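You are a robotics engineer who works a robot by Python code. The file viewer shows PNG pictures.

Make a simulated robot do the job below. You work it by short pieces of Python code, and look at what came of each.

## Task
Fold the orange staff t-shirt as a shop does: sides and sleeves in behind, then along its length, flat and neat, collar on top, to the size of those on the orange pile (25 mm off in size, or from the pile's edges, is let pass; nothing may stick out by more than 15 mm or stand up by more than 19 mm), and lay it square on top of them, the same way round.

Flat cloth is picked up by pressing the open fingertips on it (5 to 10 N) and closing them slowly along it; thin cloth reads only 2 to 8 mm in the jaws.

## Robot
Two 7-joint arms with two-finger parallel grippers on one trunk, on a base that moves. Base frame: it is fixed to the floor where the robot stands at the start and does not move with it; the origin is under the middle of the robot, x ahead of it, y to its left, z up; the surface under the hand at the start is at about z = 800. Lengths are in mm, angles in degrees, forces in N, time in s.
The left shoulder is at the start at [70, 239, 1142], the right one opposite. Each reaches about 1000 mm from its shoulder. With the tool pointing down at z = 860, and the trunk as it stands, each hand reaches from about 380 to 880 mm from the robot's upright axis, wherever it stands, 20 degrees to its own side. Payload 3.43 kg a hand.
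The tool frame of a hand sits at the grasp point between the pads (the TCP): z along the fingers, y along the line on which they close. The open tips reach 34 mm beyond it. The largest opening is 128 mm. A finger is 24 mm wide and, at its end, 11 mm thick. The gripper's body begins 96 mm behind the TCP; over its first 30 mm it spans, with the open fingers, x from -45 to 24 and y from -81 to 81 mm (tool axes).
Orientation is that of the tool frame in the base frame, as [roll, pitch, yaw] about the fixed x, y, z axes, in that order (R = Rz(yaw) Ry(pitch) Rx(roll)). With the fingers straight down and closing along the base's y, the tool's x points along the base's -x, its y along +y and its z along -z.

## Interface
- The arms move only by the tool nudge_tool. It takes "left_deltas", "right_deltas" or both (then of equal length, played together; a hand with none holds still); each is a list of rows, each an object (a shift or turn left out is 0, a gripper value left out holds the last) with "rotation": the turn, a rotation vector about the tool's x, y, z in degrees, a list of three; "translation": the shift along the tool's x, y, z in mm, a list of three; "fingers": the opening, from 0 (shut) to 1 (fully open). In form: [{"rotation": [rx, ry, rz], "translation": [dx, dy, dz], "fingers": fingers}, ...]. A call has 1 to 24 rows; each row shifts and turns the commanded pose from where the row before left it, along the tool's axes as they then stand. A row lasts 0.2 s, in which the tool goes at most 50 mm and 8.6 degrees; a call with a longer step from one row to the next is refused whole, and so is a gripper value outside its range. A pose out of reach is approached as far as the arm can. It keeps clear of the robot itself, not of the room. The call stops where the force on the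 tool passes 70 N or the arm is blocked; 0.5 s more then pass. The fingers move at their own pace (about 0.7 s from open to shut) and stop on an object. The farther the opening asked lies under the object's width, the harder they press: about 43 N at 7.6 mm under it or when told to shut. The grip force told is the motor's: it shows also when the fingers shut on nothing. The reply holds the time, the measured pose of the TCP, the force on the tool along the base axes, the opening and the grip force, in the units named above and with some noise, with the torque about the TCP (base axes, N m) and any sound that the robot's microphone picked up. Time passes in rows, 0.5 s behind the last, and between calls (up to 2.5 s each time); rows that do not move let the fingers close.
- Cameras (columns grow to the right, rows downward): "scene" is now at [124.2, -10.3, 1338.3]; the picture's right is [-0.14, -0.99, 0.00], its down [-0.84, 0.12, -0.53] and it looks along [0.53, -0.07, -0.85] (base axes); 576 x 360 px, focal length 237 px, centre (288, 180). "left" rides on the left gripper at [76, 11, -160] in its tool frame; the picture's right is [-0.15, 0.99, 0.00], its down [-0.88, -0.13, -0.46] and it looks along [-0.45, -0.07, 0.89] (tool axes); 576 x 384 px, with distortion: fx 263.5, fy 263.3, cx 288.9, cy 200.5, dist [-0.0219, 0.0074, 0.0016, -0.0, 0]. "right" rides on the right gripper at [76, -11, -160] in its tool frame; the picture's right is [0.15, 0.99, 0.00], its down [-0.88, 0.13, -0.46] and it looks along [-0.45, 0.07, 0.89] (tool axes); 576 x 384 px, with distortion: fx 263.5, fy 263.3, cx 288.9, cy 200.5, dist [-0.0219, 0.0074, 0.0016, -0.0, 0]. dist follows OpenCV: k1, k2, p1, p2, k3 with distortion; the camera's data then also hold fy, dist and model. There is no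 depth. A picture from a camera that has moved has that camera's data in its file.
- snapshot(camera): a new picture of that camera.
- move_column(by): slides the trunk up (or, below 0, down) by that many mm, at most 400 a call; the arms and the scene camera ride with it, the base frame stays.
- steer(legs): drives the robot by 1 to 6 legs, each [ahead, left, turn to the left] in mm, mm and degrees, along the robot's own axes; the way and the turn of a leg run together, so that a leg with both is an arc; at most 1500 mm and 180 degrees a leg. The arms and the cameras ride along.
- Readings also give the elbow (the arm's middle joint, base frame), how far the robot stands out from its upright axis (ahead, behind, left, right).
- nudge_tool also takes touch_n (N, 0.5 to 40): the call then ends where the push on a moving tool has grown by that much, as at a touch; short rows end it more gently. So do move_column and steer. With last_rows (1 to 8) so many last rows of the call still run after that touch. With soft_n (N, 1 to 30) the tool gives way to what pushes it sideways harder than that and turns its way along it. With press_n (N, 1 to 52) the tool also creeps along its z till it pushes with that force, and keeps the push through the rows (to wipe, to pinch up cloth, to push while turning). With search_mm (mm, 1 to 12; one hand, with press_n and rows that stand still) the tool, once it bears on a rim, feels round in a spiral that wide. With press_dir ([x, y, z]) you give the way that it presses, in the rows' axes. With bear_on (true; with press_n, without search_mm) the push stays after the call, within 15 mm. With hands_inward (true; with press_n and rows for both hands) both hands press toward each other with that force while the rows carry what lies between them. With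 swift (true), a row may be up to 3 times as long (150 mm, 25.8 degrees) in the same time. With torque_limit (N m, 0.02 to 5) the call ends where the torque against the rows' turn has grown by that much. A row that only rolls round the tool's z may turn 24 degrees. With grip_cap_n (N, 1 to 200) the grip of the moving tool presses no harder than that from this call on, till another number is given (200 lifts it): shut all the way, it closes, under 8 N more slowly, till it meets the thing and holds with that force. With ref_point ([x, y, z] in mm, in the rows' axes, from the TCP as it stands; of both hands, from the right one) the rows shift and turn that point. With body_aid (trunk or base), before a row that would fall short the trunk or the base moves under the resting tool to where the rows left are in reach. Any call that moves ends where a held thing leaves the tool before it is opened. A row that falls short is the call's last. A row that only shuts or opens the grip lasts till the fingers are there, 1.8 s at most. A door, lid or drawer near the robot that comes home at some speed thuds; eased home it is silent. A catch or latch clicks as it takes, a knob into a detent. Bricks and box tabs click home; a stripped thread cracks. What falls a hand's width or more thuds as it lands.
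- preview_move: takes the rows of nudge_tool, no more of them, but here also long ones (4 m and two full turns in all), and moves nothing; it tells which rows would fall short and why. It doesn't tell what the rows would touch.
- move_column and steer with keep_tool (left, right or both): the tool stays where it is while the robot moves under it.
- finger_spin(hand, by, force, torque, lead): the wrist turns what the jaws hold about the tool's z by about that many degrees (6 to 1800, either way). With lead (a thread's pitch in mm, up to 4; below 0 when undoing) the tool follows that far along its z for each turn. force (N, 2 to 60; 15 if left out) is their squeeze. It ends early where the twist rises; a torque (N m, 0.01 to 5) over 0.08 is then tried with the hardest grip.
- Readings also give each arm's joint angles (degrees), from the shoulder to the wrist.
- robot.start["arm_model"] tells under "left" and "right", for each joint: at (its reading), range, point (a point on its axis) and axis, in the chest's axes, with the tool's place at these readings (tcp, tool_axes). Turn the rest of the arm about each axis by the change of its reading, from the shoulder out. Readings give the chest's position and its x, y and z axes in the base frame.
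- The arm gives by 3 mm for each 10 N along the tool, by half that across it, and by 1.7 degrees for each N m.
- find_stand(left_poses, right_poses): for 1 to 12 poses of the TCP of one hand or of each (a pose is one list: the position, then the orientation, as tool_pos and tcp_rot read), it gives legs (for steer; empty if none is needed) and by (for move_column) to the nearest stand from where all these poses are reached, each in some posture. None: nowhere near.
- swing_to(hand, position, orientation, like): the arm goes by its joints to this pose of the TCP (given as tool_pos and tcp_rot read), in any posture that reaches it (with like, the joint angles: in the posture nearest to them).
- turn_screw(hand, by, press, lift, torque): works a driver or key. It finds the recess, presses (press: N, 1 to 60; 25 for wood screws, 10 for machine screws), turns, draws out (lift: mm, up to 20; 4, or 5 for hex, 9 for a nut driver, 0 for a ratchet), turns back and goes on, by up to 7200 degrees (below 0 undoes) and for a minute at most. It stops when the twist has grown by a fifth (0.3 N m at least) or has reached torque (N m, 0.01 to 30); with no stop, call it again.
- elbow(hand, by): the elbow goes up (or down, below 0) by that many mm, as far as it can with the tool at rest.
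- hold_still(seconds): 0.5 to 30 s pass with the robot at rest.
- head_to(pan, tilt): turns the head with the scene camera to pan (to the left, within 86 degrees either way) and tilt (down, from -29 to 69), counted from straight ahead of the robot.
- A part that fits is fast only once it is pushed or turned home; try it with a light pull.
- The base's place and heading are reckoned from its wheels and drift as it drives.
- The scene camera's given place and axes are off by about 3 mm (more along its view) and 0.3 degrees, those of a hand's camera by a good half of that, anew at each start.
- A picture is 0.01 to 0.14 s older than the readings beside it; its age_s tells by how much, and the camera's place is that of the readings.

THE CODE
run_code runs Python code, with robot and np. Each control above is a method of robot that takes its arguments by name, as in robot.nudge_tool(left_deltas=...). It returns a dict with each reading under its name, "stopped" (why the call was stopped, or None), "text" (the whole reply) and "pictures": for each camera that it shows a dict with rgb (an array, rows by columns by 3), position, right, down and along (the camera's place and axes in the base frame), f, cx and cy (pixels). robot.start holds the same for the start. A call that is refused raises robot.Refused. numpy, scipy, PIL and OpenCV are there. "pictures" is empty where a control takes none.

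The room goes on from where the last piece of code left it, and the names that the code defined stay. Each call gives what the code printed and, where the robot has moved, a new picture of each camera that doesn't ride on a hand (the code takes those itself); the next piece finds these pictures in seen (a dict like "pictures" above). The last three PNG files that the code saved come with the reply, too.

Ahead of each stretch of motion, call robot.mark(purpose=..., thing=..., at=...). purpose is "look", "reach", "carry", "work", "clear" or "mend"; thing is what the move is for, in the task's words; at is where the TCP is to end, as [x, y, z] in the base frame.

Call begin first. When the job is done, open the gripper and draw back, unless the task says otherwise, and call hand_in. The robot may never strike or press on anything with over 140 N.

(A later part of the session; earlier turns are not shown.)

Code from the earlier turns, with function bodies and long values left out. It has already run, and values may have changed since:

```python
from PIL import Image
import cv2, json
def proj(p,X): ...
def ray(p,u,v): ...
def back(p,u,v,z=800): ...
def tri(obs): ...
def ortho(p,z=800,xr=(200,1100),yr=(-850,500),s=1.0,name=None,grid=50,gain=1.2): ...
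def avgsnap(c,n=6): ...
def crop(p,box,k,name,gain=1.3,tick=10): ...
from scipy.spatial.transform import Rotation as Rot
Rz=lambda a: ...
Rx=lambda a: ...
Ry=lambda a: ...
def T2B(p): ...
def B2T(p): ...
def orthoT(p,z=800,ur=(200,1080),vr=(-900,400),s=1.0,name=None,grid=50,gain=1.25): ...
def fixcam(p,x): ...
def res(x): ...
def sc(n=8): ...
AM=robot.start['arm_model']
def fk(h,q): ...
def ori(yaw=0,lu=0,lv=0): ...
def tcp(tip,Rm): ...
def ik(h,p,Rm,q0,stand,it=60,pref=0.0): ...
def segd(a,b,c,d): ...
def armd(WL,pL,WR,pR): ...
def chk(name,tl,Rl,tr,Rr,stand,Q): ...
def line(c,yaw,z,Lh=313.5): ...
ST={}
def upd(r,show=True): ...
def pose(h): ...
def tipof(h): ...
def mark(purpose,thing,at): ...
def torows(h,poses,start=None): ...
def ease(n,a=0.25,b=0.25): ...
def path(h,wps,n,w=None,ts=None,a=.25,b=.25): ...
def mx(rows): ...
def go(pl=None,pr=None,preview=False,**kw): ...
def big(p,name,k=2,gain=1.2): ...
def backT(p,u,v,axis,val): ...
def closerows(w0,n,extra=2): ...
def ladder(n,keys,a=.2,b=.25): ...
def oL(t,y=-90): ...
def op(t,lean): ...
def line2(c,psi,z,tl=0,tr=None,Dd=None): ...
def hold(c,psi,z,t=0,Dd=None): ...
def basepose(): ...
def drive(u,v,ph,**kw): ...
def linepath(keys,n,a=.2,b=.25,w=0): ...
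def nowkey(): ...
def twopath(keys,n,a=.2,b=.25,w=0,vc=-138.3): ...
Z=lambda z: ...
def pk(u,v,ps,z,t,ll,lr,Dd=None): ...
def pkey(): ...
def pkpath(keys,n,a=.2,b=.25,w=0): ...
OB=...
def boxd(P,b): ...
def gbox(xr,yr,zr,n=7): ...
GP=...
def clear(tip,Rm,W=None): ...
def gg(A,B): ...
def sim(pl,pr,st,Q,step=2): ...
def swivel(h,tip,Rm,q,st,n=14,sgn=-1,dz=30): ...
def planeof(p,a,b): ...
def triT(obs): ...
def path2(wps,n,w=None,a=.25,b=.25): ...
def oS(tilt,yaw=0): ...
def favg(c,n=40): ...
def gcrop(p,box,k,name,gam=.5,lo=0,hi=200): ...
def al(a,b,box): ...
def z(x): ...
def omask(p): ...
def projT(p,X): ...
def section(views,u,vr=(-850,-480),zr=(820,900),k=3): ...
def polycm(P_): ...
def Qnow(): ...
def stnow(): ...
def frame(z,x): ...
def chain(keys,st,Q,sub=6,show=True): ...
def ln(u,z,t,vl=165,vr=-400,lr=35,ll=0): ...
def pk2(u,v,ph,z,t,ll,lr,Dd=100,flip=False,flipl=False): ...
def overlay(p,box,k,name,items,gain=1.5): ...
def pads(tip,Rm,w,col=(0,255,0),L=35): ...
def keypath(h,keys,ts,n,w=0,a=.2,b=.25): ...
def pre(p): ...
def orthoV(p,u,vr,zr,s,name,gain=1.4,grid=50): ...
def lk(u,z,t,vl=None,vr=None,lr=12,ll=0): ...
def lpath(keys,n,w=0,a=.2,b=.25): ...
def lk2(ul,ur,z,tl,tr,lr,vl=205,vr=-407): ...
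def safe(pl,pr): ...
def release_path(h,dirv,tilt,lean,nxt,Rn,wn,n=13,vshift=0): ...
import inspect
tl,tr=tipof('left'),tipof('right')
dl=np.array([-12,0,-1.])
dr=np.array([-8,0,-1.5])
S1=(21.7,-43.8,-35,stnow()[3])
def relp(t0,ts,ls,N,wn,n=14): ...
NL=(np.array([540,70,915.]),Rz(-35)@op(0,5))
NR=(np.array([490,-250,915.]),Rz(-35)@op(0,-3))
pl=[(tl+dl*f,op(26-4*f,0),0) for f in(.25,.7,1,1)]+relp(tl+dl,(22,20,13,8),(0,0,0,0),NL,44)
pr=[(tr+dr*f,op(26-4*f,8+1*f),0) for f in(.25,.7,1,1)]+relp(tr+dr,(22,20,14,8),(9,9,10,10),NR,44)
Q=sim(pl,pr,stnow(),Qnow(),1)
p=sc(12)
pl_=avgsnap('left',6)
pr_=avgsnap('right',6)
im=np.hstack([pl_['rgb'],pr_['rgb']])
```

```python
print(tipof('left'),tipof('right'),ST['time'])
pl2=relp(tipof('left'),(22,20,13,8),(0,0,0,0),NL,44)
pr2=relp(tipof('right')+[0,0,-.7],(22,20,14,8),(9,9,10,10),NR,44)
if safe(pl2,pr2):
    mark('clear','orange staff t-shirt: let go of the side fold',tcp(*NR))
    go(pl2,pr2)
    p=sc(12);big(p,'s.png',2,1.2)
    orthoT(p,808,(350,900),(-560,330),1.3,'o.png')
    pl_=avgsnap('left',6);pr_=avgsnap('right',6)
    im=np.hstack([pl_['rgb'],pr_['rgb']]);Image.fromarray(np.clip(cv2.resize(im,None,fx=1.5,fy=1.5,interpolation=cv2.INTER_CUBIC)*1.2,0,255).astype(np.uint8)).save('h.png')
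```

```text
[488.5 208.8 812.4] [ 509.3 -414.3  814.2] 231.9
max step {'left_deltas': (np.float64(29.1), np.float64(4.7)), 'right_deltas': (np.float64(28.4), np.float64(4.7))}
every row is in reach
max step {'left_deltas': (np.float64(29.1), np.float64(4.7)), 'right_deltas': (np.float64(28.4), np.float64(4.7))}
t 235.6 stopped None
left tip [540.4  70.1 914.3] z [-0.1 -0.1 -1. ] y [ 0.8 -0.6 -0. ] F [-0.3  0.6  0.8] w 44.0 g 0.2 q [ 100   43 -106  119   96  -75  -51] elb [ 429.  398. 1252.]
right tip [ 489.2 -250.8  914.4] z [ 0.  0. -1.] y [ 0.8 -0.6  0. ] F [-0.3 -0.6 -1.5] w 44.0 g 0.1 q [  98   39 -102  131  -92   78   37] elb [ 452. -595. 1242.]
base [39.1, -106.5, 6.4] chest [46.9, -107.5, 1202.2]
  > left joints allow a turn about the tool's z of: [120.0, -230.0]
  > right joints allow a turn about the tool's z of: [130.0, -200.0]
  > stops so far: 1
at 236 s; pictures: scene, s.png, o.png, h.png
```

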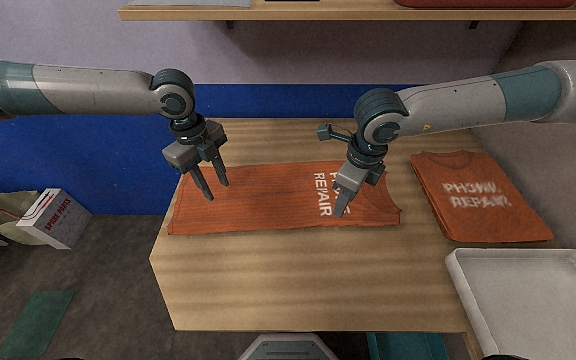

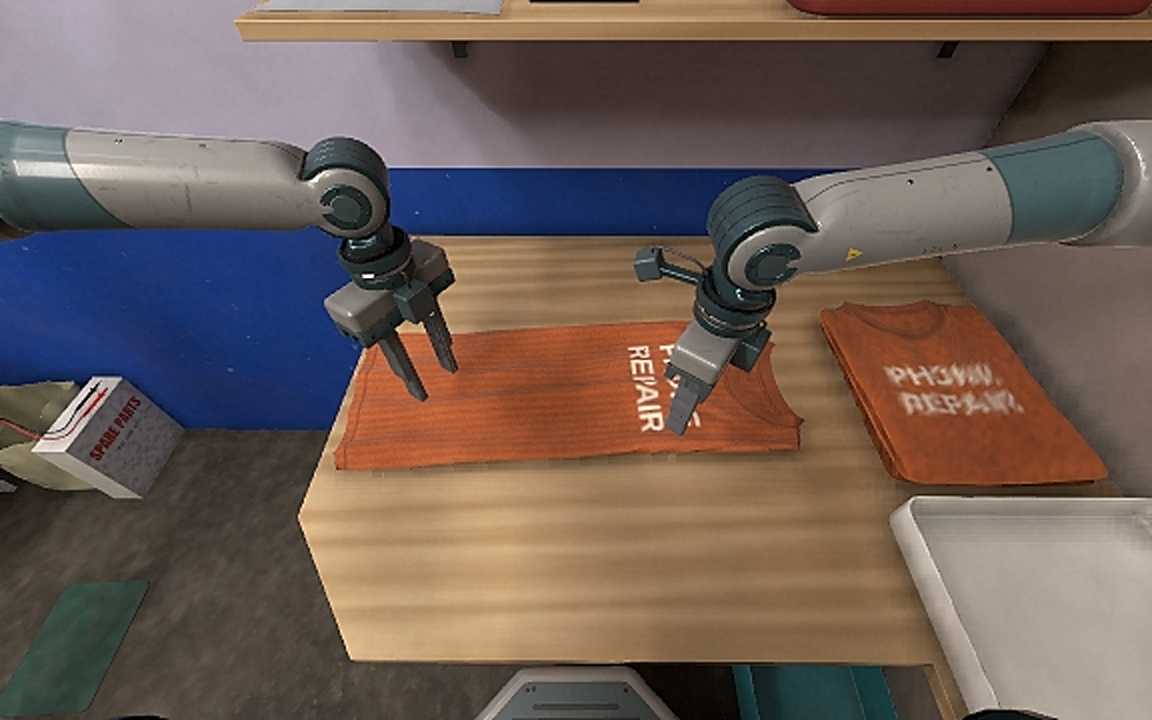

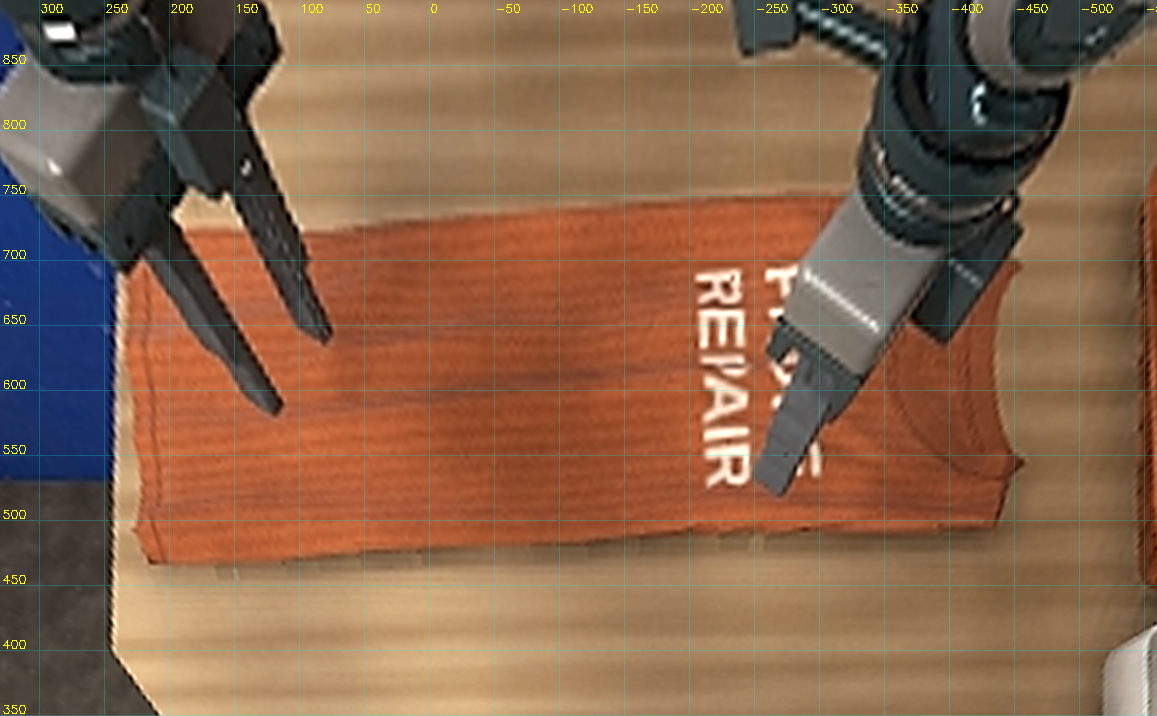

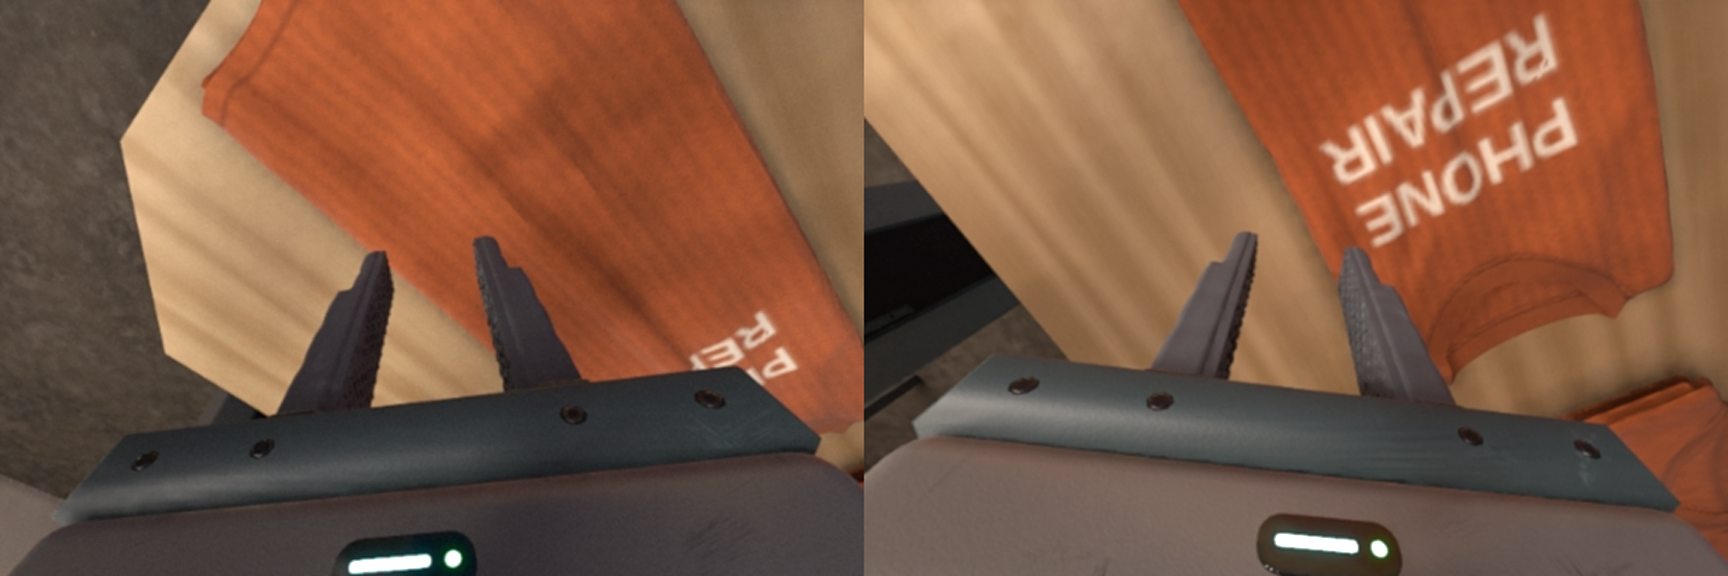

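```python
print(robot.start['left_joint angles'],robot.start['right_joint angles'],robot.start['left_elbow'],robot.start['chest position'])
print([j['range'] for j in robot.start['arm_model']['left']['joints']] if 'joints' in robot.start['arm_model']['left'] else robot.start['arm_model']['left'])
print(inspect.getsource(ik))
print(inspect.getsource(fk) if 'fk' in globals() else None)
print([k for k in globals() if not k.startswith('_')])
P_strip=(p,pl_,pr_)
a=orthoT(pl_,808,(400,820),(-520,300),1.3,'a.png');b=orthoT(pr_,808,(400,820),(-520,300),1.3,'b.png')
```

```text
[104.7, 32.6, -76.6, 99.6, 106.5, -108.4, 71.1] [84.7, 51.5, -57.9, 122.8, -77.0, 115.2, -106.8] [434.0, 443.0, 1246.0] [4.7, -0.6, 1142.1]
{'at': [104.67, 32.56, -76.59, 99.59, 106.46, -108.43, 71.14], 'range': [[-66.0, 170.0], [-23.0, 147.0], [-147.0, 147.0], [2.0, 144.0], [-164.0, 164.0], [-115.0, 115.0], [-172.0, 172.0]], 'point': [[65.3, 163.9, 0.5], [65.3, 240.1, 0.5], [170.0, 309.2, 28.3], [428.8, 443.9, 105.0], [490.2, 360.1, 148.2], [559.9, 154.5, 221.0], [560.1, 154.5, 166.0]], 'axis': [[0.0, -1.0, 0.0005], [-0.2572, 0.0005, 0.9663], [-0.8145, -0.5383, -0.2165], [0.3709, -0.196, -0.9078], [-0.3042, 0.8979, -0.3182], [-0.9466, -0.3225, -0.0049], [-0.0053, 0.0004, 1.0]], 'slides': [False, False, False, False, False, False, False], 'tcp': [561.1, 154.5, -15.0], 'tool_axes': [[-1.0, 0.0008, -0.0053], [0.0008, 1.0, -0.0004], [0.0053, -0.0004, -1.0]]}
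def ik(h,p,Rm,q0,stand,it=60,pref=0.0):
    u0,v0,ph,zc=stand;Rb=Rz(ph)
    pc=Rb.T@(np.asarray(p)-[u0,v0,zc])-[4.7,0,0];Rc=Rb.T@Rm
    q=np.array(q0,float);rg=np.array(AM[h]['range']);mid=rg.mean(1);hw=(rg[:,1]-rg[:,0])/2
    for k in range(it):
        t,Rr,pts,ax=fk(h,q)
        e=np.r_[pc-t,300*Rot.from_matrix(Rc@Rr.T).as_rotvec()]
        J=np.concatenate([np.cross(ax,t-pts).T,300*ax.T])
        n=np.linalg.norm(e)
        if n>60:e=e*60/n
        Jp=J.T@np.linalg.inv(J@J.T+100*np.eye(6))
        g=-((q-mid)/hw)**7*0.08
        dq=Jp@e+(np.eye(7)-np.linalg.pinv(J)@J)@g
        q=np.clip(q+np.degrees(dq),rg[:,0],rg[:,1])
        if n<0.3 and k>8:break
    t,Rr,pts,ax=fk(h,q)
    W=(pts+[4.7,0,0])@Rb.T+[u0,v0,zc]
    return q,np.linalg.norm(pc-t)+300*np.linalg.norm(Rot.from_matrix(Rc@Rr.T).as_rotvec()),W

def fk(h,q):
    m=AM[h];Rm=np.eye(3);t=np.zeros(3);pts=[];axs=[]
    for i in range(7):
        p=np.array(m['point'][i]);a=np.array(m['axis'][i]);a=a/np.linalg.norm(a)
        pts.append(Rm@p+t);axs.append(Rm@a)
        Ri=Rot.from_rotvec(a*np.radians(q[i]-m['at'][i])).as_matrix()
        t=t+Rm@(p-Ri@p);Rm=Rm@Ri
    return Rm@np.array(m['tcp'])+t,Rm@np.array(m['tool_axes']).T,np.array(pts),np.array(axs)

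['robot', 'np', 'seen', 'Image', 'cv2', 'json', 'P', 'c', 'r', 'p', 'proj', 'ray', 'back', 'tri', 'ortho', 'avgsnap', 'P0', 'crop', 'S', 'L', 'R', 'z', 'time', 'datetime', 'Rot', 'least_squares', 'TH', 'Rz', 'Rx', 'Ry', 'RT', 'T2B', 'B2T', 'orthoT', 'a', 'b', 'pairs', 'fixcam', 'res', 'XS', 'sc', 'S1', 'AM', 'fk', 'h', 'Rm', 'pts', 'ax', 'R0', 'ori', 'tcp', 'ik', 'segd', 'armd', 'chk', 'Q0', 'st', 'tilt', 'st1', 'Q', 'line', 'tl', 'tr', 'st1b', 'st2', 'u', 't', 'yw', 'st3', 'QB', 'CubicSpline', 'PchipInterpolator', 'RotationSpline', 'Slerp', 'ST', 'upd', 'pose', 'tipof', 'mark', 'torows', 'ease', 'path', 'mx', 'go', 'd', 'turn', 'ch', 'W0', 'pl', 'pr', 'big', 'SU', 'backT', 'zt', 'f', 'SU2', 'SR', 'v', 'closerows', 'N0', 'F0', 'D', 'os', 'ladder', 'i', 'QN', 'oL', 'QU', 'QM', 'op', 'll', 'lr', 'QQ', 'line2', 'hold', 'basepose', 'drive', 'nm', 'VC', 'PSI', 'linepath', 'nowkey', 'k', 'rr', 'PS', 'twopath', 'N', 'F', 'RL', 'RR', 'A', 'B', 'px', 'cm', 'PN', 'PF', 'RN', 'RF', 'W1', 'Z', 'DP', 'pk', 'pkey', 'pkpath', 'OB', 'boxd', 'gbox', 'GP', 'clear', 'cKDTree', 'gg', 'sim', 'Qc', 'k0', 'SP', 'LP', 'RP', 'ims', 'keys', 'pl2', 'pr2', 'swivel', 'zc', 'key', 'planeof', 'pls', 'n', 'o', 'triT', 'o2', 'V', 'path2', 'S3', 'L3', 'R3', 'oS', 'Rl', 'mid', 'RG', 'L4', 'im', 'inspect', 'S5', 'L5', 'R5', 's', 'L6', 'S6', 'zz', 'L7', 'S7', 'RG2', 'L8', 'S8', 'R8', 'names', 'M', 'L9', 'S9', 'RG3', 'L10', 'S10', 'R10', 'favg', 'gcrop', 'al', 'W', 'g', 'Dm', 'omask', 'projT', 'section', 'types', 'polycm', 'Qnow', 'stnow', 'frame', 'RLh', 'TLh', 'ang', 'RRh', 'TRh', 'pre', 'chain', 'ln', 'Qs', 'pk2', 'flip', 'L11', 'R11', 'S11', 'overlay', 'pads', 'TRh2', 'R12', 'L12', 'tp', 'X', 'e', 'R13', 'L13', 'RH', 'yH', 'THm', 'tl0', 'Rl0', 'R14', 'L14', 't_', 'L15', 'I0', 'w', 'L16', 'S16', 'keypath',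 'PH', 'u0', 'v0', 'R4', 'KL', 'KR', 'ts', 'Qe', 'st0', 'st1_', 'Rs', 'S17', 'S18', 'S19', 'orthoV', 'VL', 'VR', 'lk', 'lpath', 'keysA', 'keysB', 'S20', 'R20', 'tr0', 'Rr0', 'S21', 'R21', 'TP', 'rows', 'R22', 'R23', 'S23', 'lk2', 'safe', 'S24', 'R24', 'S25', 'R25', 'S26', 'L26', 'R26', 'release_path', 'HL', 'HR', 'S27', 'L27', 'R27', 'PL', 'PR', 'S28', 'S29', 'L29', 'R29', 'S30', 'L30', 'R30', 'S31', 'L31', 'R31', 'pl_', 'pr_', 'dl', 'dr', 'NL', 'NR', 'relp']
at 236 s; pictures: a.png, b.png
```

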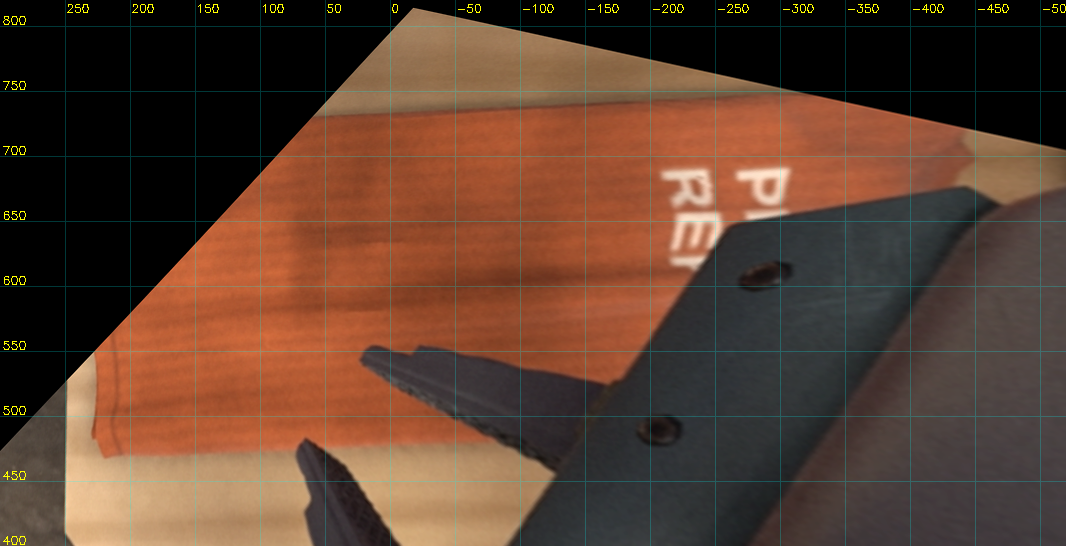

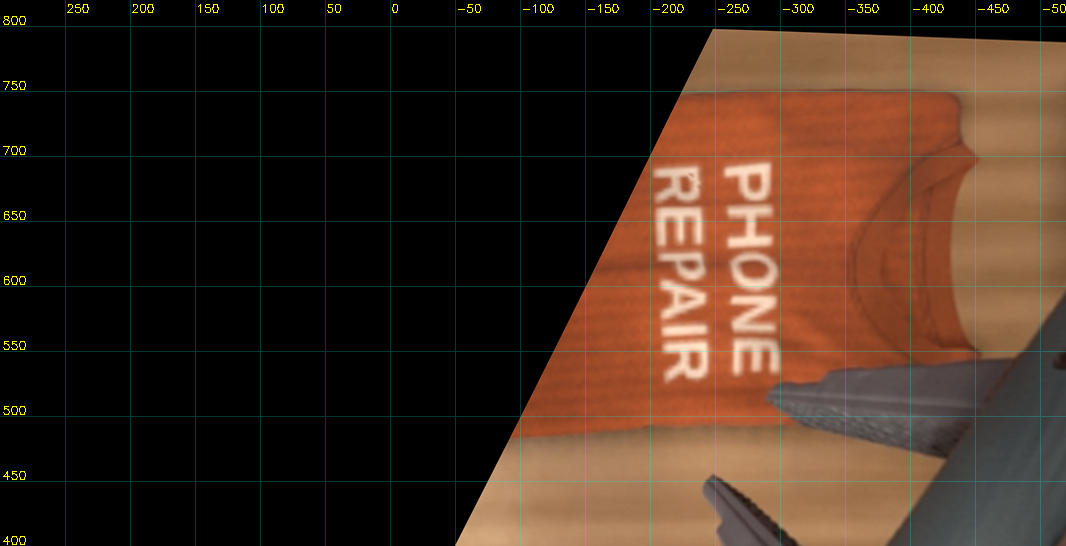

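```python
def ik2(h,p,Rm,q0,stand,it=40,gl=0.0,Wt=np.ones(7)):
    u0,v0,ph,zc=stand;Rb=Rz(ph)
    pc=Rb.T@(np.asarray(p)-[u0,v0,zc])-[4.7,0,0];Rc=Rb.T@Rm
    q=np.array(q0,float);rg=np.array(AM[h]['range']);mid=rg.mean(1);hw=(rg[:,1]-rg[:,0])/2
    for k in range(it):
        t,Rr,pts,ax=fk(h,q)
        e=np.r_[pc-t,300*Rot.from_matrix(Rc@Rr.T).as_rotvec()]
        J=np.concatenate([np.cross(ax,t-pts).T,300*ax.T])
        n=np.linalg.norm(e)
        if n<0.2 and k>0:break
        if n>30:e=e*30/n
        Jw=J*Wt;Jp=Wt[:,None]*(Jw.T@np.linalg.inv(Jw@Jw.T+30*np.eye(6)))
        dq=Jp@e
        if k==0 and gl: dq=dq+(np.eye(7)-np.linalg.pinv(J)@J)@(-((q-mid)/hw)**7*gl)
        q=np.clip(q+np.degrees(dq),rg[:,0],rg[:,1])
    t,Rr,pts,ax=fk(h,q)
    W=(pts+[4.7,0,0])@Rb.T+[u0,v0,zc]
    return q,np.linalg.norm(pc-t)+300*np.linalg.norm(Rot.from_matrix(Rc@Rr.T).as_rotvec()),W
for gl in(0,.02,.08):
  for h,q,pp in(('left',[86,68,-116,142,42,-70,-5],pl2),('right',[87,56,-117,139,-136,83,5],pr2)):
    for x in pp: q,e,W=ik2(h,tcp(*x[:2]),x[1],q,stnow(),gl=gl)
    print(gl,h,np.round(q),np.round(W[3]),'real',np.round(ST[h+'_joint angles']),np.round(B2T(ST[h+'_elbow'])))
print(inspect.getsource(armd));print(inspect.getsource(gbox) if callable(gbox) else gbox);print(GP.min(0),GP.max(0))
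```

```text
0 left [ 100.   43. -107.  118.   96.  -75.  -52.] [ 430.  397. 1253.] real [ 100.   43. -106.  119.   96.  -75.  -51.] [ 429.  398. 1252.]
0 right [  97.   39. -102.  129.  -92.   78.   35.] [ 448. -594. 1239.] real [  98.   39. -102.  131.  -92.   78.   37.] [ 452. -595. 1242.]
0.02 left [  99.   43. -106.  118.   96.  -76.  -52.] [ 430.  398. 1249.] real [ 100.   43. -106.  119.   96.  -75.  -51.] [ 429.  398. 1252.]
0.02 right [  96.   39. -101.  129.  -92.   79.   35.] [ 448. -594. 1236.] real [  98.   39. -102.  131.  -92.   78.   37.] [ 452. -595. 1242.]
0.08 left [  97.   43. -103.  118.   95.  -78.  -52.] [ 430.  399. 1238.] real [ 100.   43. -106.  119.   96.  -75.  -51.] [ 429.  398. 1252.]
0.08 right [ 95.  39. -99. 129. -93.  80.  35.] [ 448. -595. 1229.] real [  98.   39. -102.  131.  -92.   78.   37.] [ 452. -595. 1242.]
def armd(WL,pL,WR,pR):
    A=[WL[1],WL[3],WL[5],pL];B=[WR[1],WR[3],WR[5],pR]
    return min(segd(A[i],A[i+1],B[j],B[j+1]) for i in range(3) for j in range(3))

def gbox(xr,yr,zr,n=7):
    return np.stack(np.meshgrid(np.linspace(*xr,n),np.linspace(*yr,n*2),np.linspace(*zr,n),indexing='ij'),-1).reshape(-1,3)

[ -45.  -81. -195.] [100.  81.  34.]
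at 236 s; pictures: none, as the robot has not moved
```

```python
def merge(d,c):
    for k,v in c.items(): d[k]=min(d.get(k,99),v)
def follow(pl,pr,st,Q,sts=None):
    cl={};cr={};em=0;g=999;ad=999;lo=[np.full(7,999.)]*2;hi=[np.full(7,-999.)]*2
    for i,(x,y) in enumerate(zip(pl,pr)):
        s=st if sts is None else sts[i]
        ql,el,WL=ik2('left',tcp(*x[:2]),x[1],Q[0],s);qr,er,WR=ik2('right',tcp(*y[:2]),y[1],Q[1],s);Q=(ql,qr);em=max(em,el,er)
        merge(cl,clear(*x[:2],WL));merge(cr,clear(*y[:2],WR));g=min(g,gg(x,y));ad=min(ad,armd(WL,WL[5],WR,WR[5]))
    return Q,dict(err=round(em),L=np.round(ql).astype(int).tolist(),eL=np.round(WL[3]).astype(int).tolist(),cL=cl,R=np.round(qr).astype(int).tolist(),eR=np.round(WR[3]).astype(int).tolist(),cR=cr,gg=g,ad=round(ad))
def chain2(keys,st,Q,prev=None,sub=8,show=True):
    if prev is None: prev=((tipof('left'),pose('left')[1]),(tipof('right'),pose('right')[1]))
    out=[]
    for nm,A_,B_ in keys:
        Q,r=follow(path2([prev[0],A_],sub,a=0,b=0),path2([prev[1],B_],sub,a=0,b=0),st,Q);prev=(A_,B_);out.append(r)
        if show: print(nm,*[f'{k}={v}' for k,v in r.items()])
    return Q,prev,out
def drivesim(st0,st1,Q,prev,show=True):
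    sts=[tuple(np.array(st0)*(1-f)+np.array(st1)*f) for f in np.linspace(.1,1,10)]
    Q,r=follow([prev[0]]*10,[prev[1]]*10,None,Q,sts)
    if show: print('drive',*[f'{k}={v}' for k,v in r.items()])
    return Q
DD=102;PH0=-87.8
now=((tipof('left'),pose('left')[1]),(tipof('right'),pose('right')[1]))
ST1=(21.7,-43.8,-35,1202)
Q=drivesim(stnow(),ST1,Qnow(),now)
K=[('hov',*pk2(612,-93,PH0,850,0,16,-9,DD)),('pin',*pk2(612,-93,PH0,806,0,16,-9,DD)),
('l1',*pk2(595,-93,PH0,900,12,9,-16,DD)),('l2',*pk2(565,-93,PH0,1000,25,3,-22,DD)),('l3',*pk2(535,-93,PH0,1100,35,0,-25,DD)),('l4',*pk2(515,-100,PH0,1200,40,3,-22,DD)),
('c1',*pk2(520,-250,-60,1215,45,10,-15,DD)),('c2',*pk2(550,-450,-30,1215,55,20,-5,DD)),('c3',*pk2(620,-630,-5,1205,65,32,7,DD)),('c4',*pk2(700,-677,0,1190,70,34,9,DD)),
('td',*pk2(760,-677,0,1165,70,34,9,DD)),('m1',*pk2(680,-677,0,1085,58,34,9,DD)),('m2',*pk2(600,-677,0,1005,45,32,7,DD)),('end',*pk2(456,-677,0,860,30,28,3,DD))]
_=chain2(K,ST1,Q,now)
```

```text
drive err=0 L=[106, 86, -111, 139, 90, -82, -37] eL=[512, 425, 1208] cL={} R=[94, 6, -98, 101, -87, 78, 5] eR=[287, -534, 1233] cR={} gg=173 ad=359
hov err=0 L=[93, 53, -110, 96, 107, -76, -105] eL=[633, 218, 1209] cL={'fore-shelf': 20, 'elbow-shelf': 5, 'upper-shelf': 8} R=[88, -16, -102, 85, -99, 75, 66] eR=[358, -386, 1185] cR={} gg=28 ad=210
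pin err=0 L=[89, 52, -111, 94, 105, -73, -106] eL=[635, 210, 1189] cL={'fore-shelf': 22, 'elbow-shelf': 6, 'upper-shelf': 9} R=[85, -17, -105, 83, -102, 72, 66] eR=[357, -381, 1158] cR={} gg=36 ad=210
l1 err=0 L=[98, 63, -107, 111, 101, -69, -100] eL=[608, 289, 1223] cL={'fore-shelf': 23, 'elbow-shelf': 14, 'upper-shelf': 17, 'wrist-shelf': 39} R=[96, -21, -103, 93, -103, 82, 77] eR=[364, -354, 1241] cR={} gg=36 ad=211
l2 err=19 L=[105, 74, -101, 125, 100, -66, -94] eL=[569, 357, 1237] cL={'wrist-shelf': 7, 'fore-shelf': 6, 'grip-shelf': 27} R=[105, -23, -95, 100, -103, 99, 81] eR=[358, -330, 1299] cR={} gg=38 ad=209
l3 err=47 L=[114, 79, -94, 131, 106, -66, -89] eL=[541, 391, 1246] cL={'grip-shelf': 0, 'wrist-shelf': 25, 'fore-shelf': 23} R=[117, -23, -88, 102, -95, 108, 80] eR=[333, -312, 1379] cR={} gg=39 ad=205
l4 err=44 L=[121, 77, -88, 126, 118, -71, -89] eL=[543, 384, 1271] cL={'grip-shelf': 10} R=[136, -23, -86, 96, -79, 104, 70] eR=[270, -268, 1480] cR={} gg=39 ad=209
c1 err=0 L=[123, 60, -92, 131, 93, -61, -41] eL=[588, 284, 1335] cL={'grip-shelf': 44} R=[130, 3, -90, 120, -95, 96, 44] eR=[217, -462, 1478] cR={} gg=36 ad=216
c2 err=0 L=[117, 31, -96, 122, 57, -71, 7] eL=[607, 73, 1378] cL={} R=[121, 34, -100, 122, -119, 73, -1] eR=[80, -640, 1392] cR={} gg=32 ad=215
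c3 err=0 L=[110, 6, -101, 92, 39, -76, 18] eL=[558, -108, 1343] cL={} R=[112, 43, -106, 95, -121, 35, -40] eR=[43, -681, 1319] cR={'elbow-yellow': 33, 'upper-yellow': 36, 'elbow-rail': 43} gg=24 ad=215
c4 err=0 L=[105, 1, -105, 74, 33, -67, 15] eL=[544, -144, 1309] cL={'grip-shelf': 28} R=[106, 34, -109, 73, -108, 19, -57] eR=[113, -662, 1299] cR={'elbow-yellow': 32, 'upper-yellow': 35, 'elbow-rail': 43, 'grip-shelf': 29, 'grip-red': 19, 'wrist-red': 28, 'grip-rail': 32, 'fore-red': 38, 'wrist-rail': 41} gg=22 ad=215
td err=0 L=[102, 2, -106, 67, 31, -59, 12] eL=[555, -140, 1285] cL={'grip-shelf': 0, 'grip-bin': 11, 'wrist-shelf': 43} R=[102, 25, -109, 59, -94, 15, -72] eR=[176, -632, 1278] cR={'grip-shelf': 24, 'grip-red': 19, 'wrist-red': 28, 'fore-red': 38, 'grip-rail': 32, 'wrist-rail': 41, 'grip-bin': 41} gg=22 ad=215
m1 err=0 L=[98, 2, -104, 75, 36, -66, 19] eL=[554, -147, 1258] cL={'grip-shelf': 0, 'grip-bin': 19} R=[105, 33, -114, 74, -100, 23, -64] eR=[122, -661, 1285] cR={'grip-shelf': 28, 'grip-red': 19, 'wrist-red': 28, 'fore-red': 38, 'grip-rail': 32, 'elbow-yellow': 44} gg=22 ad=215
m2 err=0 L=[93, -1, -101, 79, 41, -70, 26] eL=[543, -166, 1222] cL={} R=[105, 39, -118, 81, -93, 30, -73] eR=[83, -678, 1279] cR={'grip-red': 15, 'wrist-red': 21, 'fore-red': 28, 'fore-yellow': 31, 'elbow-yellow': 26, 'upper-yellow': 29, 'grip-rail': 41, 'elbow-rail': 41, 'upper-rail': 44} gg=22 ad=215
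end err=0 L=[81, -10, -101, 78, 43, -73, 37] eL=[494, -208, 1135] cL={'grip-tray': 29} R=[100, 48, -124, 91, -91, 34, -80] eR=[17, -701, 1240] cR={'grip-red': 13, 'wrist-red': 19, 'fore-red': 22, 'fore-yellow': 8, 'elbow-yellow': 13, 'upper-yellow': 16, 'elbow-rail': 21, 'upper-rail': 24, 'wrist-yellow': 8, 'grip-yellow': 9, 'fore-rail': 38, 'grip-tray': 32} gg=25 ad=216
at 236 s; pictures: none, as the robot has not moved
```

```python
import time
def pk3(u,v,ph,z,tl,tr,ll,lr,Dd=None):
    Dd=Dd or DD;d=Rz(ph)@[0,1,0];c=np.array([u,v,z],float)
    return (c+Dd/2*d,Rz(ph)@op(tl,ll)),(c-Dd/2*d,Rz(ph)@op(tr,lr))
_AMc={}
for h in AM:
    m=AM[h];A_=np.array(m['axis']);A_=A_/np.linalg.norm(A_,axis=1)[:,None]
    Ks=np.array([[[0,-a[2],a[1]],[a[2],0,-a[0]],[-a[1],a[0],0]] for a in A_])
    _AMc[h]=(np.array(m['point']),A_,Ks,Ks@Ks,np.array(m['at']),np.array(m['tcp']),np.array(m['tool_axes']).T)
def fk(h,q):
    Pp,A_,Ks,K2,at,tc,TA=_AMc[h];th=np.radians(np.asarray(q)-at)
    Rs=np.eye(3)+np.sin(th)[:,None,None]*Ks+(1-np.cos(th))[:,None,None]*K2
    Rm=np.eye(3);t=np.zeros(3);pts=np.empty((7,3));axs=np.empty((7,3))
    for i in range(7):
        pts[i]=Rm@Pp[i]+t;axs[i]=Rm@A_[i];Rm=Rm@Rs[i];t=pts[i]-Rm@Pp[i]
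    return Rm@tc+t,Rm@TA,pts,axs
def plan(x):
    return [('hov',*pk3(612,-93,PH0,850,0,0,22,-3)),('pin',*pk3(612,-93,PH0,806,0,0,22,-3)),
('l1',*pk3(595,-93,PH0,900,15,5,13,-12)),('l2',*pk3(560,-93,PH0,1000,32,10,4,-20)),('l3',*pk3(522,-95,PH0,1100,40,15,-3,-26)),('l4',*pk3(500,-120,-80,1200,45,25,2,-22)),
('c1',*pk3(505,-260,-55,1215,55,42,10,-14)),('c2',*pk3(550,-450,-28,1210,70,58,20,-4)),('c3',*pk3(630,-630,-5,1200,85,70,31,7)),('c4',*pk3(720,-677,0,1190,92,76,33,9)),
('td',*pk3(767,-677,0,1172,92,76,33,9)),('m1',*pk3(680,-677,0,1085,72,62,33,9)),('m2',*pk3(600,-677,0,1005,52,46,33,8)),('end',*pk3(456,-677,0,860,30,30,32,7))]
t0=time.time()
for ST1 in[(21.7,-43.8,-35,1202),(-20,-40,-30,1202),(-10,-40,-32,1150)]:
    print(ST1)
    Q=drivesim(stnow(),ST1,Qnow(),now)
    _=chain2(plan(None),ST1,Q,now,sub=6)
print(time.time()-t0)
```

```text
llow': 17, 'upper-yellow': 20, 'elbow-rail': 31, 'upper-rail': 34, 'fore-yellow': 34} gg=15 ad=219
c4 err=0 L=[98, 1, -108, 74, 7, -73, 14] eL=[549, -154, 1256] cL={'grip-shelf': 34} R=[101, 33, -103, 71, -124, 15, -45] eR=[124, -663, 1269] cR={'fore-yellow': 35, 'elbow-yellow': 18, 'upper-yellow': 21, 'elbow-rail': 33, 'upper-rail': 36, 'grip-shelf': 27, 'grip-red': 19, 'wrist-red': 28, 'grip-rail': 32, 'fore-red': 38, 'wrist-rail': 42} gg=11 ad=221
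td err=0 L=[96, 1, -109, 67, 5, -66, 15] eL=[555, -150, 1240] cL={'grip-shelf': 22} R=[102, 25, -111, 60, -115, 8, -49] eR=[176, -633, 1273] cR={'grip-shelf': 27, 'grip-red': 19, 'wrist-red': 28, 'fore-red': 38, 'grip-rail': 32, 'wrist-rail': 43} gg=11 ad=222
m1 err=0 L=[92, 0, -102, 77, 18, -74, 17] eL=[550, -158, 1216] cL={'grip-shelf': 33} R=[105, 34, -118, 76, -111, 17, -52] eR=[116, -663, 1287] cR={'grip-shelf': 36, 'grip-red': 19, 'wrist-red': 28, 'fore-red': 38, 'grip-rail': 32, 'fore-yellow': 44, 'elbow-yellow': 41, 'upper-yellow': 44} gg=13 ad=215
m2 err=0 L=[87, -1, -96, 81, 29, -76, 22] eL=[543, -165, 1180] cL={} R=[109, 37, -126, 83, -94, 25, -68] eR=[88, -671, 1301] cR={'grip-red': 17, 'wrist-red': 24, 'fore-red': 33, 'fore-yellow': 36, 'elbow-yellow': 35, 'upper-yellow': 38, 'grip-rail': 44} gg=17 ad=215
end err=0 L=[74, -7, -93, 81, 33, -76, 32] eL=[502, -187, 1088] cL={'grip-tray': 29} R=[106, 45, -135, 94, -100, 29, -66] eR=[35, -694, 1270] cR={'grip-red': 17, 'wrist-red': 24, 'fore-red': 32, 'fore-yellow': 26, 'elbow-yellow': 15, 'upper-yellow': 18, 'elbow-rail': 26, 'grip-yellow': 22, 'upper-rail': 29, 'wrist-yellow': 24, 'fore-rail': 43, 'grip-tray': 32} gg=22 ad=216
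(-20, -40, -30, 1202)
drive err=0 L=[104, 75, -110, 129, 92, -79, -42] eL=[482, 418, 1225] cL={} R=[94, 9, -99, 97, -87, 79, 3] eR=[274, -525, 1232] cR={} gg=173 ad=359
hov err=0 L=[89, 41, -106, 75, 114, -84, -119] eL=[587, 187, 1190] cL={} R=[88, -16, -102, 72, -90, 77, 56] eR=[344, -358, 1186] cR={} gg=25 ad=187
pin err=0 L=[85, 40, -107, 72, 113, -81, -121] eL=[586, 179, 1167] cL={} R=[85, -16, -105, 70, -93, 74, 56] eR=[343, -352, 1159] cR={} gg=32 ad=186
l1 err=0 L=[93, 55, -102, 96, 109, -71, -113] eL=[564, 282, 1211] cL={'fore-shelf': 33} R=[96, -14, -102, 87, -97, 77, 70] eR=[340, -370, 1238] cR={} gg=33 ad=194
l2 err=0 L=[98, 68, -97, 115, 105, -59, -105] eL=[516, 373, 1227] cL={'wrist-shelf': 10, 'fore-shelf': 9, 'grip-shelf': 38} R=[107, -12, -97, 100, -97, 82, 80] eR=[325, -373, 1319] cR={} gg=35 ad=223
l3 err=0 L=[107, 73, -91, 127, 102, -59, -92] eL=[489, 406, 1247] cL={'grip-shelf': 2, 'wrist-shelf': 32, 'fore-shelf': 31} R=[117, -11, -90, 108, -93, 89, 83] eR=[296, -367, 1395] cR={} gg=33 ad=236
l4 err=0 L=[115, 71, -86, 126, 109, -62, -81] eL=[492, 396, 1278] cL={'grip-shelf': 35} R=[126, -8, -84, 104, -84, 98, 67] eR=[257, -371, 1455] cR={} gg=33 ad=232
c1 err=0 L=[115, 55, -89, 133, 74, -56, -31] eL=[539, 300, 1319] cL={} R=[125, 11, -89, 119, -97, 96, 36] eR=[198, -500, 1449] cR={} gg=32 ad=223
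c2 err=0 L=[105, 27, -92, 122, 33, -76, 5] eL=[575, 82, 1306] cL={} R=[118, 38, -100, 121, -125, 74, -2] eR=[79, -646, 1366] cR={} gg=26 ad=219
c3 err=0 L=[98, 1, -99, 85, 12, -76, 10] eL=[517, -100, 1261] cL={} R=[108, 46, -105, 93, -132, 32, -33] eR=[44, -683, 1296] cR={'elbow-yellow': 24, 'upper-yellow': 27, 'elbow-rail': 37, 'fore-yellow': 41, 'upper-rail': 40} gg=15 ad=219
c4 err=0 L=[94, -6, -103, 60, 4, -62, 10] eL=[488, -144, 1229] cL={'grip-shelf': 34} R=[104, 34, -110, 67, -122, 11, -43] eR=[126, -651, 1283] cR={'fore-yellow': 42, 'elbow-yellow': 25, 'upper-yellow': 28, 'elbow-rail': 40, 'upper-rail': 43, 'grip-shelf': 27, 'grip-red': 19, 'wrist-red': 28, 'grip-rail': 32, 'fore-red': 38, 'wrist-rail': 42} gg=11 ad=221
td err=0 L=[92, -7, -104, 50, 2, -54, 12] eL=[485, -149, 1212] cL={'grip-shelf': 22} R=[106, 24, -127, 54, -106, 1, -45] eR=[185, -607, 1299] cR={'grip-shelf': 27, 'grip-red': 19, 'wrist-red': 28, 'fore-red': 38, 'grip-rail': 32, 'wrist-rail': 43} gg=11 ad=222
m1 err=0 L=[89, -6, -98, 64, 16, -64, 11] eL=[489, -144, 1195] cL={'grip-shelf': 33} R=[110, 33, -131, 71, -106, 10, -49] eR=[126, -643, 1314] cR={'grip-shelf': 36, 'grip-red': 19, 'wrist-red': 28, 'fore-red': 38, 'grip-rail': 32} gg=13 ad=215
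m2 err=0 L=[85, -6, -92, 70, 28, -69, 13] eL=[484, -147, 1165] cL={} R=[113, 36, -137, 79, -84, 19, -71] eR=[100, -653, 1325] cR={'grip-red': 17, 'wrist-red': 24, 'fore-red': 33, 'grip-rail': 44, 'fore-yellow': 41} gg=17 ad=215
end err=0 L=[72, -11, -90, 73, 33, -70, 23] eL=[447, -162, 1079] cL={'grip-tray': 29} R=[112, 42, -147, 91, -93, 22, -66] eR=[56, -678, 1301] cR={'grip-red': 17, 'wrist-red': 24, 'fore-red': 32, 'fore-yellow': 26, 'grip-yellow': 22, 'wrist-yellow': 24, 'elbow-yellow': 29, 'upper-yellow': 32, 'elbow-rail': 42, 'grip-tray': 32} gg=22 ad=216
(-10, -40, -32, 1150)
drive err=0 L=[111, 79, -107, 132, 99, -86, -41] eL=[488, 421, 1181] cL={} R=[98, 8, -96, 97, -82, 82, 2] eR=[270, -525, 1212] cR={} gg=173 ad=359
hov err=0 L=[94, 46, -105, 81, 115, -87, -115] eL=[599, 201, 1165] cL={} R=[94, -17, -101, 74, -85, 78, 56] eR=[344, -360, 1176] cR={} gg=25 ad=193
pin err=0 L=[90, 45, -106, 80, 114, -84, -116] eL=[601, 196, 1144] cL={} R=[91, -17, -104, 73, -88, 75, 56] eR=[345, -357, 1150] cR={} gg=32 ad=193
l1 err=0 L=[98, 59, -101, 100, 111, -75, -110] eL=[573, 290, 1180] cL={'fore-shelf': 40} R=[102, -15, -100, 88, -91, 77, 69] eR=[335, -369, 1230] cR={} gg=33 ad=199
l2 err=0 L=[104, 71, -95, 117, 108, -65, -102] eL=[526, 374, 1191] cL={'wrist-shelf': 10, 'fore-shelf': 9, 'grip-shelf': 38} R=[113, -13, -94, 99, -91, 82, 77] eR=[311, -370, 1312] cR={} gg=35 ad=224
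l3 err=0 L=[113, 75, -89, 127, 107, -65, -90] eL=[503, 400, 1209] cL={'grip-shelf': 2, 'wrist-shelf': 32, 'fore-shelf': 31} R=[124, -11, -87, 105, -86, 88, 79] eR=[273, -364, 1385] cR={} gg=33 ad=236
l4 err=0 L=[121, 71, -84, 124, 114, -68, -79] eL=[509, 383, 1244] cL={'grip-shelf': 35} R=[132, -8, -81, 100, -79, 98, 61] eR=[232, -365, 1436] cR={} gg=33 ad=232
c1 err=0 L=[122, 56, -88, 131, 83, -59, -32] eL=[545, 294, 1295] cL={} R=[129, 11, -86, 115, -92, 97, 30] eR=[177, -494, 1422] cR={} gg=32 ad=223
c2 err=0 L=[114, 28, -93, 122, 41, -75, 6] eL=[574, 82, 1308] cL={} R=[120, 36, -94, 118, -119, 76, -8] eR=[73, -639, 1331] cR={} gg=26 ad=219
c3 err=0 L=[106, 3, -101, 87, 19, -77, 11] eL=[522, -102, 1264] cL={} R=[109, 44, -98, 90, -122, 36, -43] eR=[46, -678, 1254] cR={'elbow-yellow': 27, 'upper-yellow': 30, 'elbow-rail': 41, 'fore-yellow': 44, 'upper-rail': 44} gg=15 ad=219
c4 err=0 L=[101, -3, -106, 64, 11, -64, 10] eL=[502, -144, 1227] cL={'grip-shelf': 34} R=[104, 33, -101, 65, -106, 18, -64] eR=[126, -649, 1235] cR={'elbow-yellow': 29, 'upper-yellow': 32, 'elbow-rail': 44, 'grip-shelf': 27, 'grip-red': 19, 'wrist-red': 28, 'grip-rail': 32, 'fore-red': 38, 'wrist-rail': 42} gg=11 ad=221
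td err=0 L=[99, -3, -107, 56, 9, -57, 11] eL=[504, -145, 1208] cL={'grip-shelf': 22} R=[100, 25, -99, 52, -92, 16, -80] eR=[177, -619, 1217] cR={'grip-shelf': 27, 'grip-red': 19, 'wrist-red': 28, 'fore-red': 38, 'grip-rail': 32, 'wrist-rail': 43} gg=11 ad=222
m1 err=0 L=[96, -3, -100, 69, 23, -67, 12] eL=[506, -146, 1193] cL={'grip-shelf': 33} R=[103, 36, -107, 71, -100, 26, -68] eR=[108, -659, 1228] cR={'grip-shelf': 36, 'grip-red': 19, 'wrist-red': 28, 'fore-red': 38, 'grip-rail': 32} gg=13 ad=215
m2 err=0 L=[92, -4, -94, 74, 35, -71, 16] eL=[504, -151, 1164] cL={} R=[105, 41, -111, 78, -93, 38, -75] eR=[72, -675, 1230] cR={'grip-red': 17, 'wrist-red': 24, 'fore-red': 33, 'fore-yellow': 35, 'elbow-yellow': 30, 'grip-rail': 44, 'upper-yellow': 33} gg=17 ad=215
end err=0 L=[80, -8, -92, 78, 39, -73, 27] eL=[476, -173, 1077] cL={'grip-tray': 29} R=[102, 51, -119, 93, -98, 43, -73] eR=[1, -699, 1199] cR={'grip-red': 17, 'wrist-red': 24, 'fore-red': 32, 'fore-yellow': 23, 'elbow-yellow': 19, 'upper-yellow': 22, 'elbow-rail': 37, 'grip-yellow': 22, 'upper-rail': 40, 'wrist-yellow': 24, 'grip-tray': 32} gg=22 ad=216
2.3267629146575928
at 236 s; pictures: none, as the robot has not moved
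```

```python
for zr in[(-200,-141),(-140,-95),(-95,40)]:
    m=(GP[:,2]>=zr[0])&(GP[:,2]<=zr[1]);G=GP[m];print(zr,G.min(0),G.max(0),'x>50:',G[G[:,0]>50].min(0) if (G[:,0]>50).any() else None,G[G[:,0]>50].max(0) if (G[:,0]>50).any() else None)
for ll,lr in((33,9),(36,9),(36,8),(38,9)):
    for tl_,tr_ in((92,76),(90,82),(88,88),(95,80)):
        A_,B_=pk3(767,-677,0,1180,tl_,tr_,ll,lr);print(ll,lr,tl_,tr_,'gg',gg(A_,B_),clear(*A_),clear(*B_))
def plan(x):
    return [('hov',*pk3(612,-93,PH0,850,0,0,23,-5)),('pin',*pk3(612,-93,PH0,806,0,0,23,-5)),
('l1',*pk3(612,-93,PH0,900,24,8,23,-5)),('l2',*pk3(610,-93,PH0,1000,54,15,23,-5)),('l3',*pk3(595,-93,PH0,1080,75,22,23,-5)),('l4',*pk3(555,-110,-80,1135,86,32,23,-5)),('l5',*pk3(505,-190,-62,1160,86,46,23,-5)),
('c1',*pk3(505,-320,-42,1190,86,58,25,-3)),('c2',*pk3(550,-470,-22,1200,87,68,29,1)),('c3',*pk3(630,-630,-4,1197,90,77,35,7)),('c4',*pk3(720,-677,0,1190,92,80,36,9)),
('td',*pk3(767,-677,0,1172,92,80,36,9)),('m1',*pk3(680,-677,0,1085,72,64,36,9)),('m2',*pk3(600,-677,0,1005,52,48,35,8)),('end',*pk3(456,-677,0,860,30,30,34,7))]
for ST1 in[(-10,-40,-32,1140)]:
    Q=drivesim(stnow(),ST1,Qnow(),now)
    _=chain2(plan(None),ST1,Q,now,sub=6)
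```

```text
(-200, -141) [ -45.  -81. -195.] [ 100.   81. -142.] x>50: [  52.  -36. -195.] [ 100.    36.  -158.3]
(-140, -95) [ -45.  -81. -140.] [100.  81. -96.] x>50: [  52.  -36. -140.] [ 100.   36. -140.]
(-95, 40) [-12. -22. -72.] [12. 22. 34.] x>50: None None
33 9 92 76 gg 11 {'grip-shelf': 22, 'grip-bin': 44} {'grip-shelf': 25, 'grip-red': 19, 'wrist-red': 28, 'grip-rail': 32}
33 9 90 82 gg 16 {'grip-shelf': 19, 'grip-bin': 40} {'grip-shelf': 33, 'grip-red': 19, 'wrist-red': 28, 'grip-rail': 32}
33 9 88 88 gg 20 {'grip-shelf': 16, 'grip-bin': 37} {'grip-shelf': 42, 'grip-red': 19, 'wrist-red': 28, 'grip-rail': 32}
33 9 95 80 gg 13 {'grip-shelf': 26} {'grip-shelf': 31, 'grip-red': 19, 'wrist-red': 28, 'grip-rail': 32}
36 9 92 76 gg 18 {'grip-shelf': 17, 'grip-bin': 39} {'grip-shelf': 25, 'grip-red': 19, 'wrist-red': 28, 'grip-rail': 32}
36 9 90 82 gg 24 {'grip-shelf': 14, 'grip-bin': 36} {'grip-shelf': 33, 'grip-red': 19, 'wrist-red': 28, 'grip-rail': 32}
36 9 88 88 gg 27 {'grip-shelf': 12, 'grip-bin': 32} {'grip-shelf': 42, 'grip-red': 19, 'wrist-red': 28, 'grip-rail': 32}
36 9 95 80 gg 19 {'grip-shelf': 21} {'grip-shelf': 31, 'grip-red': 19, 'wrist-red': 28, 'grip-rail': 32}
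36 8 92 76 gg 21 {'grip-shelf': 17, 'grip-bin': 39} {'grip-shelf': 25, 'grip-red': 17, 'wrist-red': 24, 'grip-rail': 30, 'wrist-rail': 41}
36 8 90 82 gg 27 {'grip-shelf': 14, 'grip-bin': 36} {'grip-shelf': 33, 'grip-red': 17, 'wrist-red': 24, 'grip-rail': 30}
36 8 88 88 gg 30 {'grip-shelf': 12, 'grip-bin': 32} {'grip-shelf': 42, 'grip-red': 17, 'wrist-red': 24, 'grip-rail': 30}
36 8 95 80 gg 22 {'grip-shelf': 21} {'grip-shelf': 31, 'grip-red': 17, 'wrist-red': 24, 'grip-rail': 30}
38 9 92 76 gg 23 {'grip-shelf': 13, 'grip-bin': 36} {'grip-shelf': 25, 'grip-red': 19, 'wrist-red': 28, 'grip-rail': 32}
38 9 90 82 gg 28 {'grip-shelf': 11, 'grip-bin': 32} {'grip-shelf': 33, 'grip-red': 19, 'wrist-red': 28, 'grip-rail': 32}
38 9 88 88 gg 32 {'grip-shelf': 8, 'grip-bin': 29} {'grip-shelf': 42, 'grip-red': 19, 'wrist-red': 28, 'grip-rail': 32}
38 9 95 80 gg 24 {'grip-shelf': 18, 'grip-bin': 41} {'grip-shelf': 31, 'grip-red': 19, 'wrist-red': 28, 'grip-rail': 32}
drive err=0 L=[112, 79, -107, 132, 100, -87, -41] eL=[487, 421, 1174] cL={} R=[99, 8, -95, 97, -81, 82, 2] eR=[269, -524, 1208] cR={} gg=173 ad=359
hov err=0 L=[94, 46, -105, 80, 116, -89, -115] eL=[600, 200, 1158] cL={} R=[96, -16, -100, 77, -86, 77, 58] eR=[342, -366, 1175] cR={} gg=33 ad=204
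pin err=0 L=[91, 45, -106, 79, 115, -85, -116] eL=[601, 195, 1137] cL={} R=[92, -17, -103, 76, -89, 74, 59] eR=[344, -363, 1149] cR={} gg=42 ad=203
l1 err=0 L=[93, 59, -96, 88, 124, -78, -126] eL=[573, 292, 1149] cL={} R=[102, -20, -100, 74, -84, 84, 59] eR=[343, -332, 1216] cR={} gg=36 ad=208
l2 err=9 L=[87, 70, -86, 92, 142, -68, -146] eL=[533, 366, 1135] cL={} R=[111, -23, -95, 69, -80, 95, 55] eR=[330, -301, 1276] cR={} gg=34 ad=240
l3 err=50 L=[81, 75, -79, 96, 160, -61, -162] eL=[510, 398, 1126] cL={'grip-shelf': 38} R=[118, -23, -90, 64, -79, 105, 53] eR=[313, -290, 1320] cR={} gg=35 ad=298
l4 err=41 L=[58, 81, -52, 111, 164, -44, -163] eL=[473, 436, 1109] cL={'grip-shelf': 23} R=[125, -23, -89, 75, -78, 109, 50] eR=[290, -277, 1364] cR={} gg=50 ad=330
l5 err=0 L=[88, 82, -81, 137, 84, -9, -77] eL=[476, 435, 1143] cL={'grip-shelf': 37} R=[129, -8, -89, 105, -87, 107, 45] eR=[246, -371, 1409] cR={} gg=35 ad=292
c1 err=1 L=[87, 54, -72, 144, 24, -57, -14] eL=[585, 261, 1137] cL={} R=[129, 15, -94, 125, -108, 98, 26] eR=[162, -520, 1404] cR={} gg=32 ad=263
c2 err=0 L=[89, 26, -76, 126, 12, -82, -10] eL=[600, 51, 1143] cL={} R=[121, 39, -102, 122, -134, 70, -3] eR=[52, -648, 1319] cR={} gg=28 ad=245
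c3 err=0 L=[90, 5, -81, 90, 2, -78, -9] eL=[543, -97, 1144] cL={} R=[112, 45, -106, 93, -138, 27, -25] eR=[34, -679, 1255] cR={'elbow-yellow': 29, 'upper-yellow': 32, 'elbow-rail': 41, 'upper-rail': 44} gg=25 ad=235
c4 err=0 L=[90, -1, -82, 66, -2, -63, -8] eL=[520, -132, 1143] cL={'grip-shelf': 35} R=[110, 32, -115, 66, -127, 8, -33] eR=[123, -641, 1259] cR={'elbow-yellow': 30, 'upper-yellow': 33, 'elbow-rail': 44, 'grip-shelf': 29, 'grip-red': 19, 'wrist-red': 28, 'grip-rail': 32, 'fore-red': 38} gg=21 ad=229
td err=0 L=[88, -1, -83, 58, -3, -55, -7] eL=[520, -131, 1135] cL={'grip-shelf': 17, 'grip-bin': 42} R=[110, 22, -126, 54, -119, 0, -31] eR=[179, -603, 1260] cR={'grip-shelf': 32, 'grip-red': 19, 'wrist-red': 28, 'fore-red': 38, 'grip-rail': 32} gg=21 ad=230
m1 err=41 L=[84, -1, -78, 71, 10, -69, -6] eL=[515, -136, 1102] cL={'grip-shelf': 28} R=[122, 24, -147, 72, -118, -2, -20] eR=[139, -599, 1330] cR={'grip-shelf': 43, 'grip-red': 19, 'wrist-red': 28, 'fore-red': 38, 'grip-rail': 32} gg=21 ad=218
m2 err=291 L=[78, -4, -72, 75, 20, -78, -1] eL=[497, -149, 1066] cL={} R=[131, 23, -147, 84, -164, -8, 31] eR=[114, -576, 1386] cR={'grip-red': 17, 'wrist-red': 24} gg=24 ad=183
end err=545 L=[65, -10, -71, 80, 23, -82, 11] eL=[448, -163, 975] cL={'grip-tray': 29} R=[141, 28, -147, 109, -164, -6, 24] eR=[52, -576, 1424] cR={'grip-red': 17, 'wrist-red': 25, 'grip-yellow': 22, 'wrist-yellow': 24, 'grip-tray': 32} gg=27 ad=185
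at 236 s; pictures: none, as the robot has not moved
```

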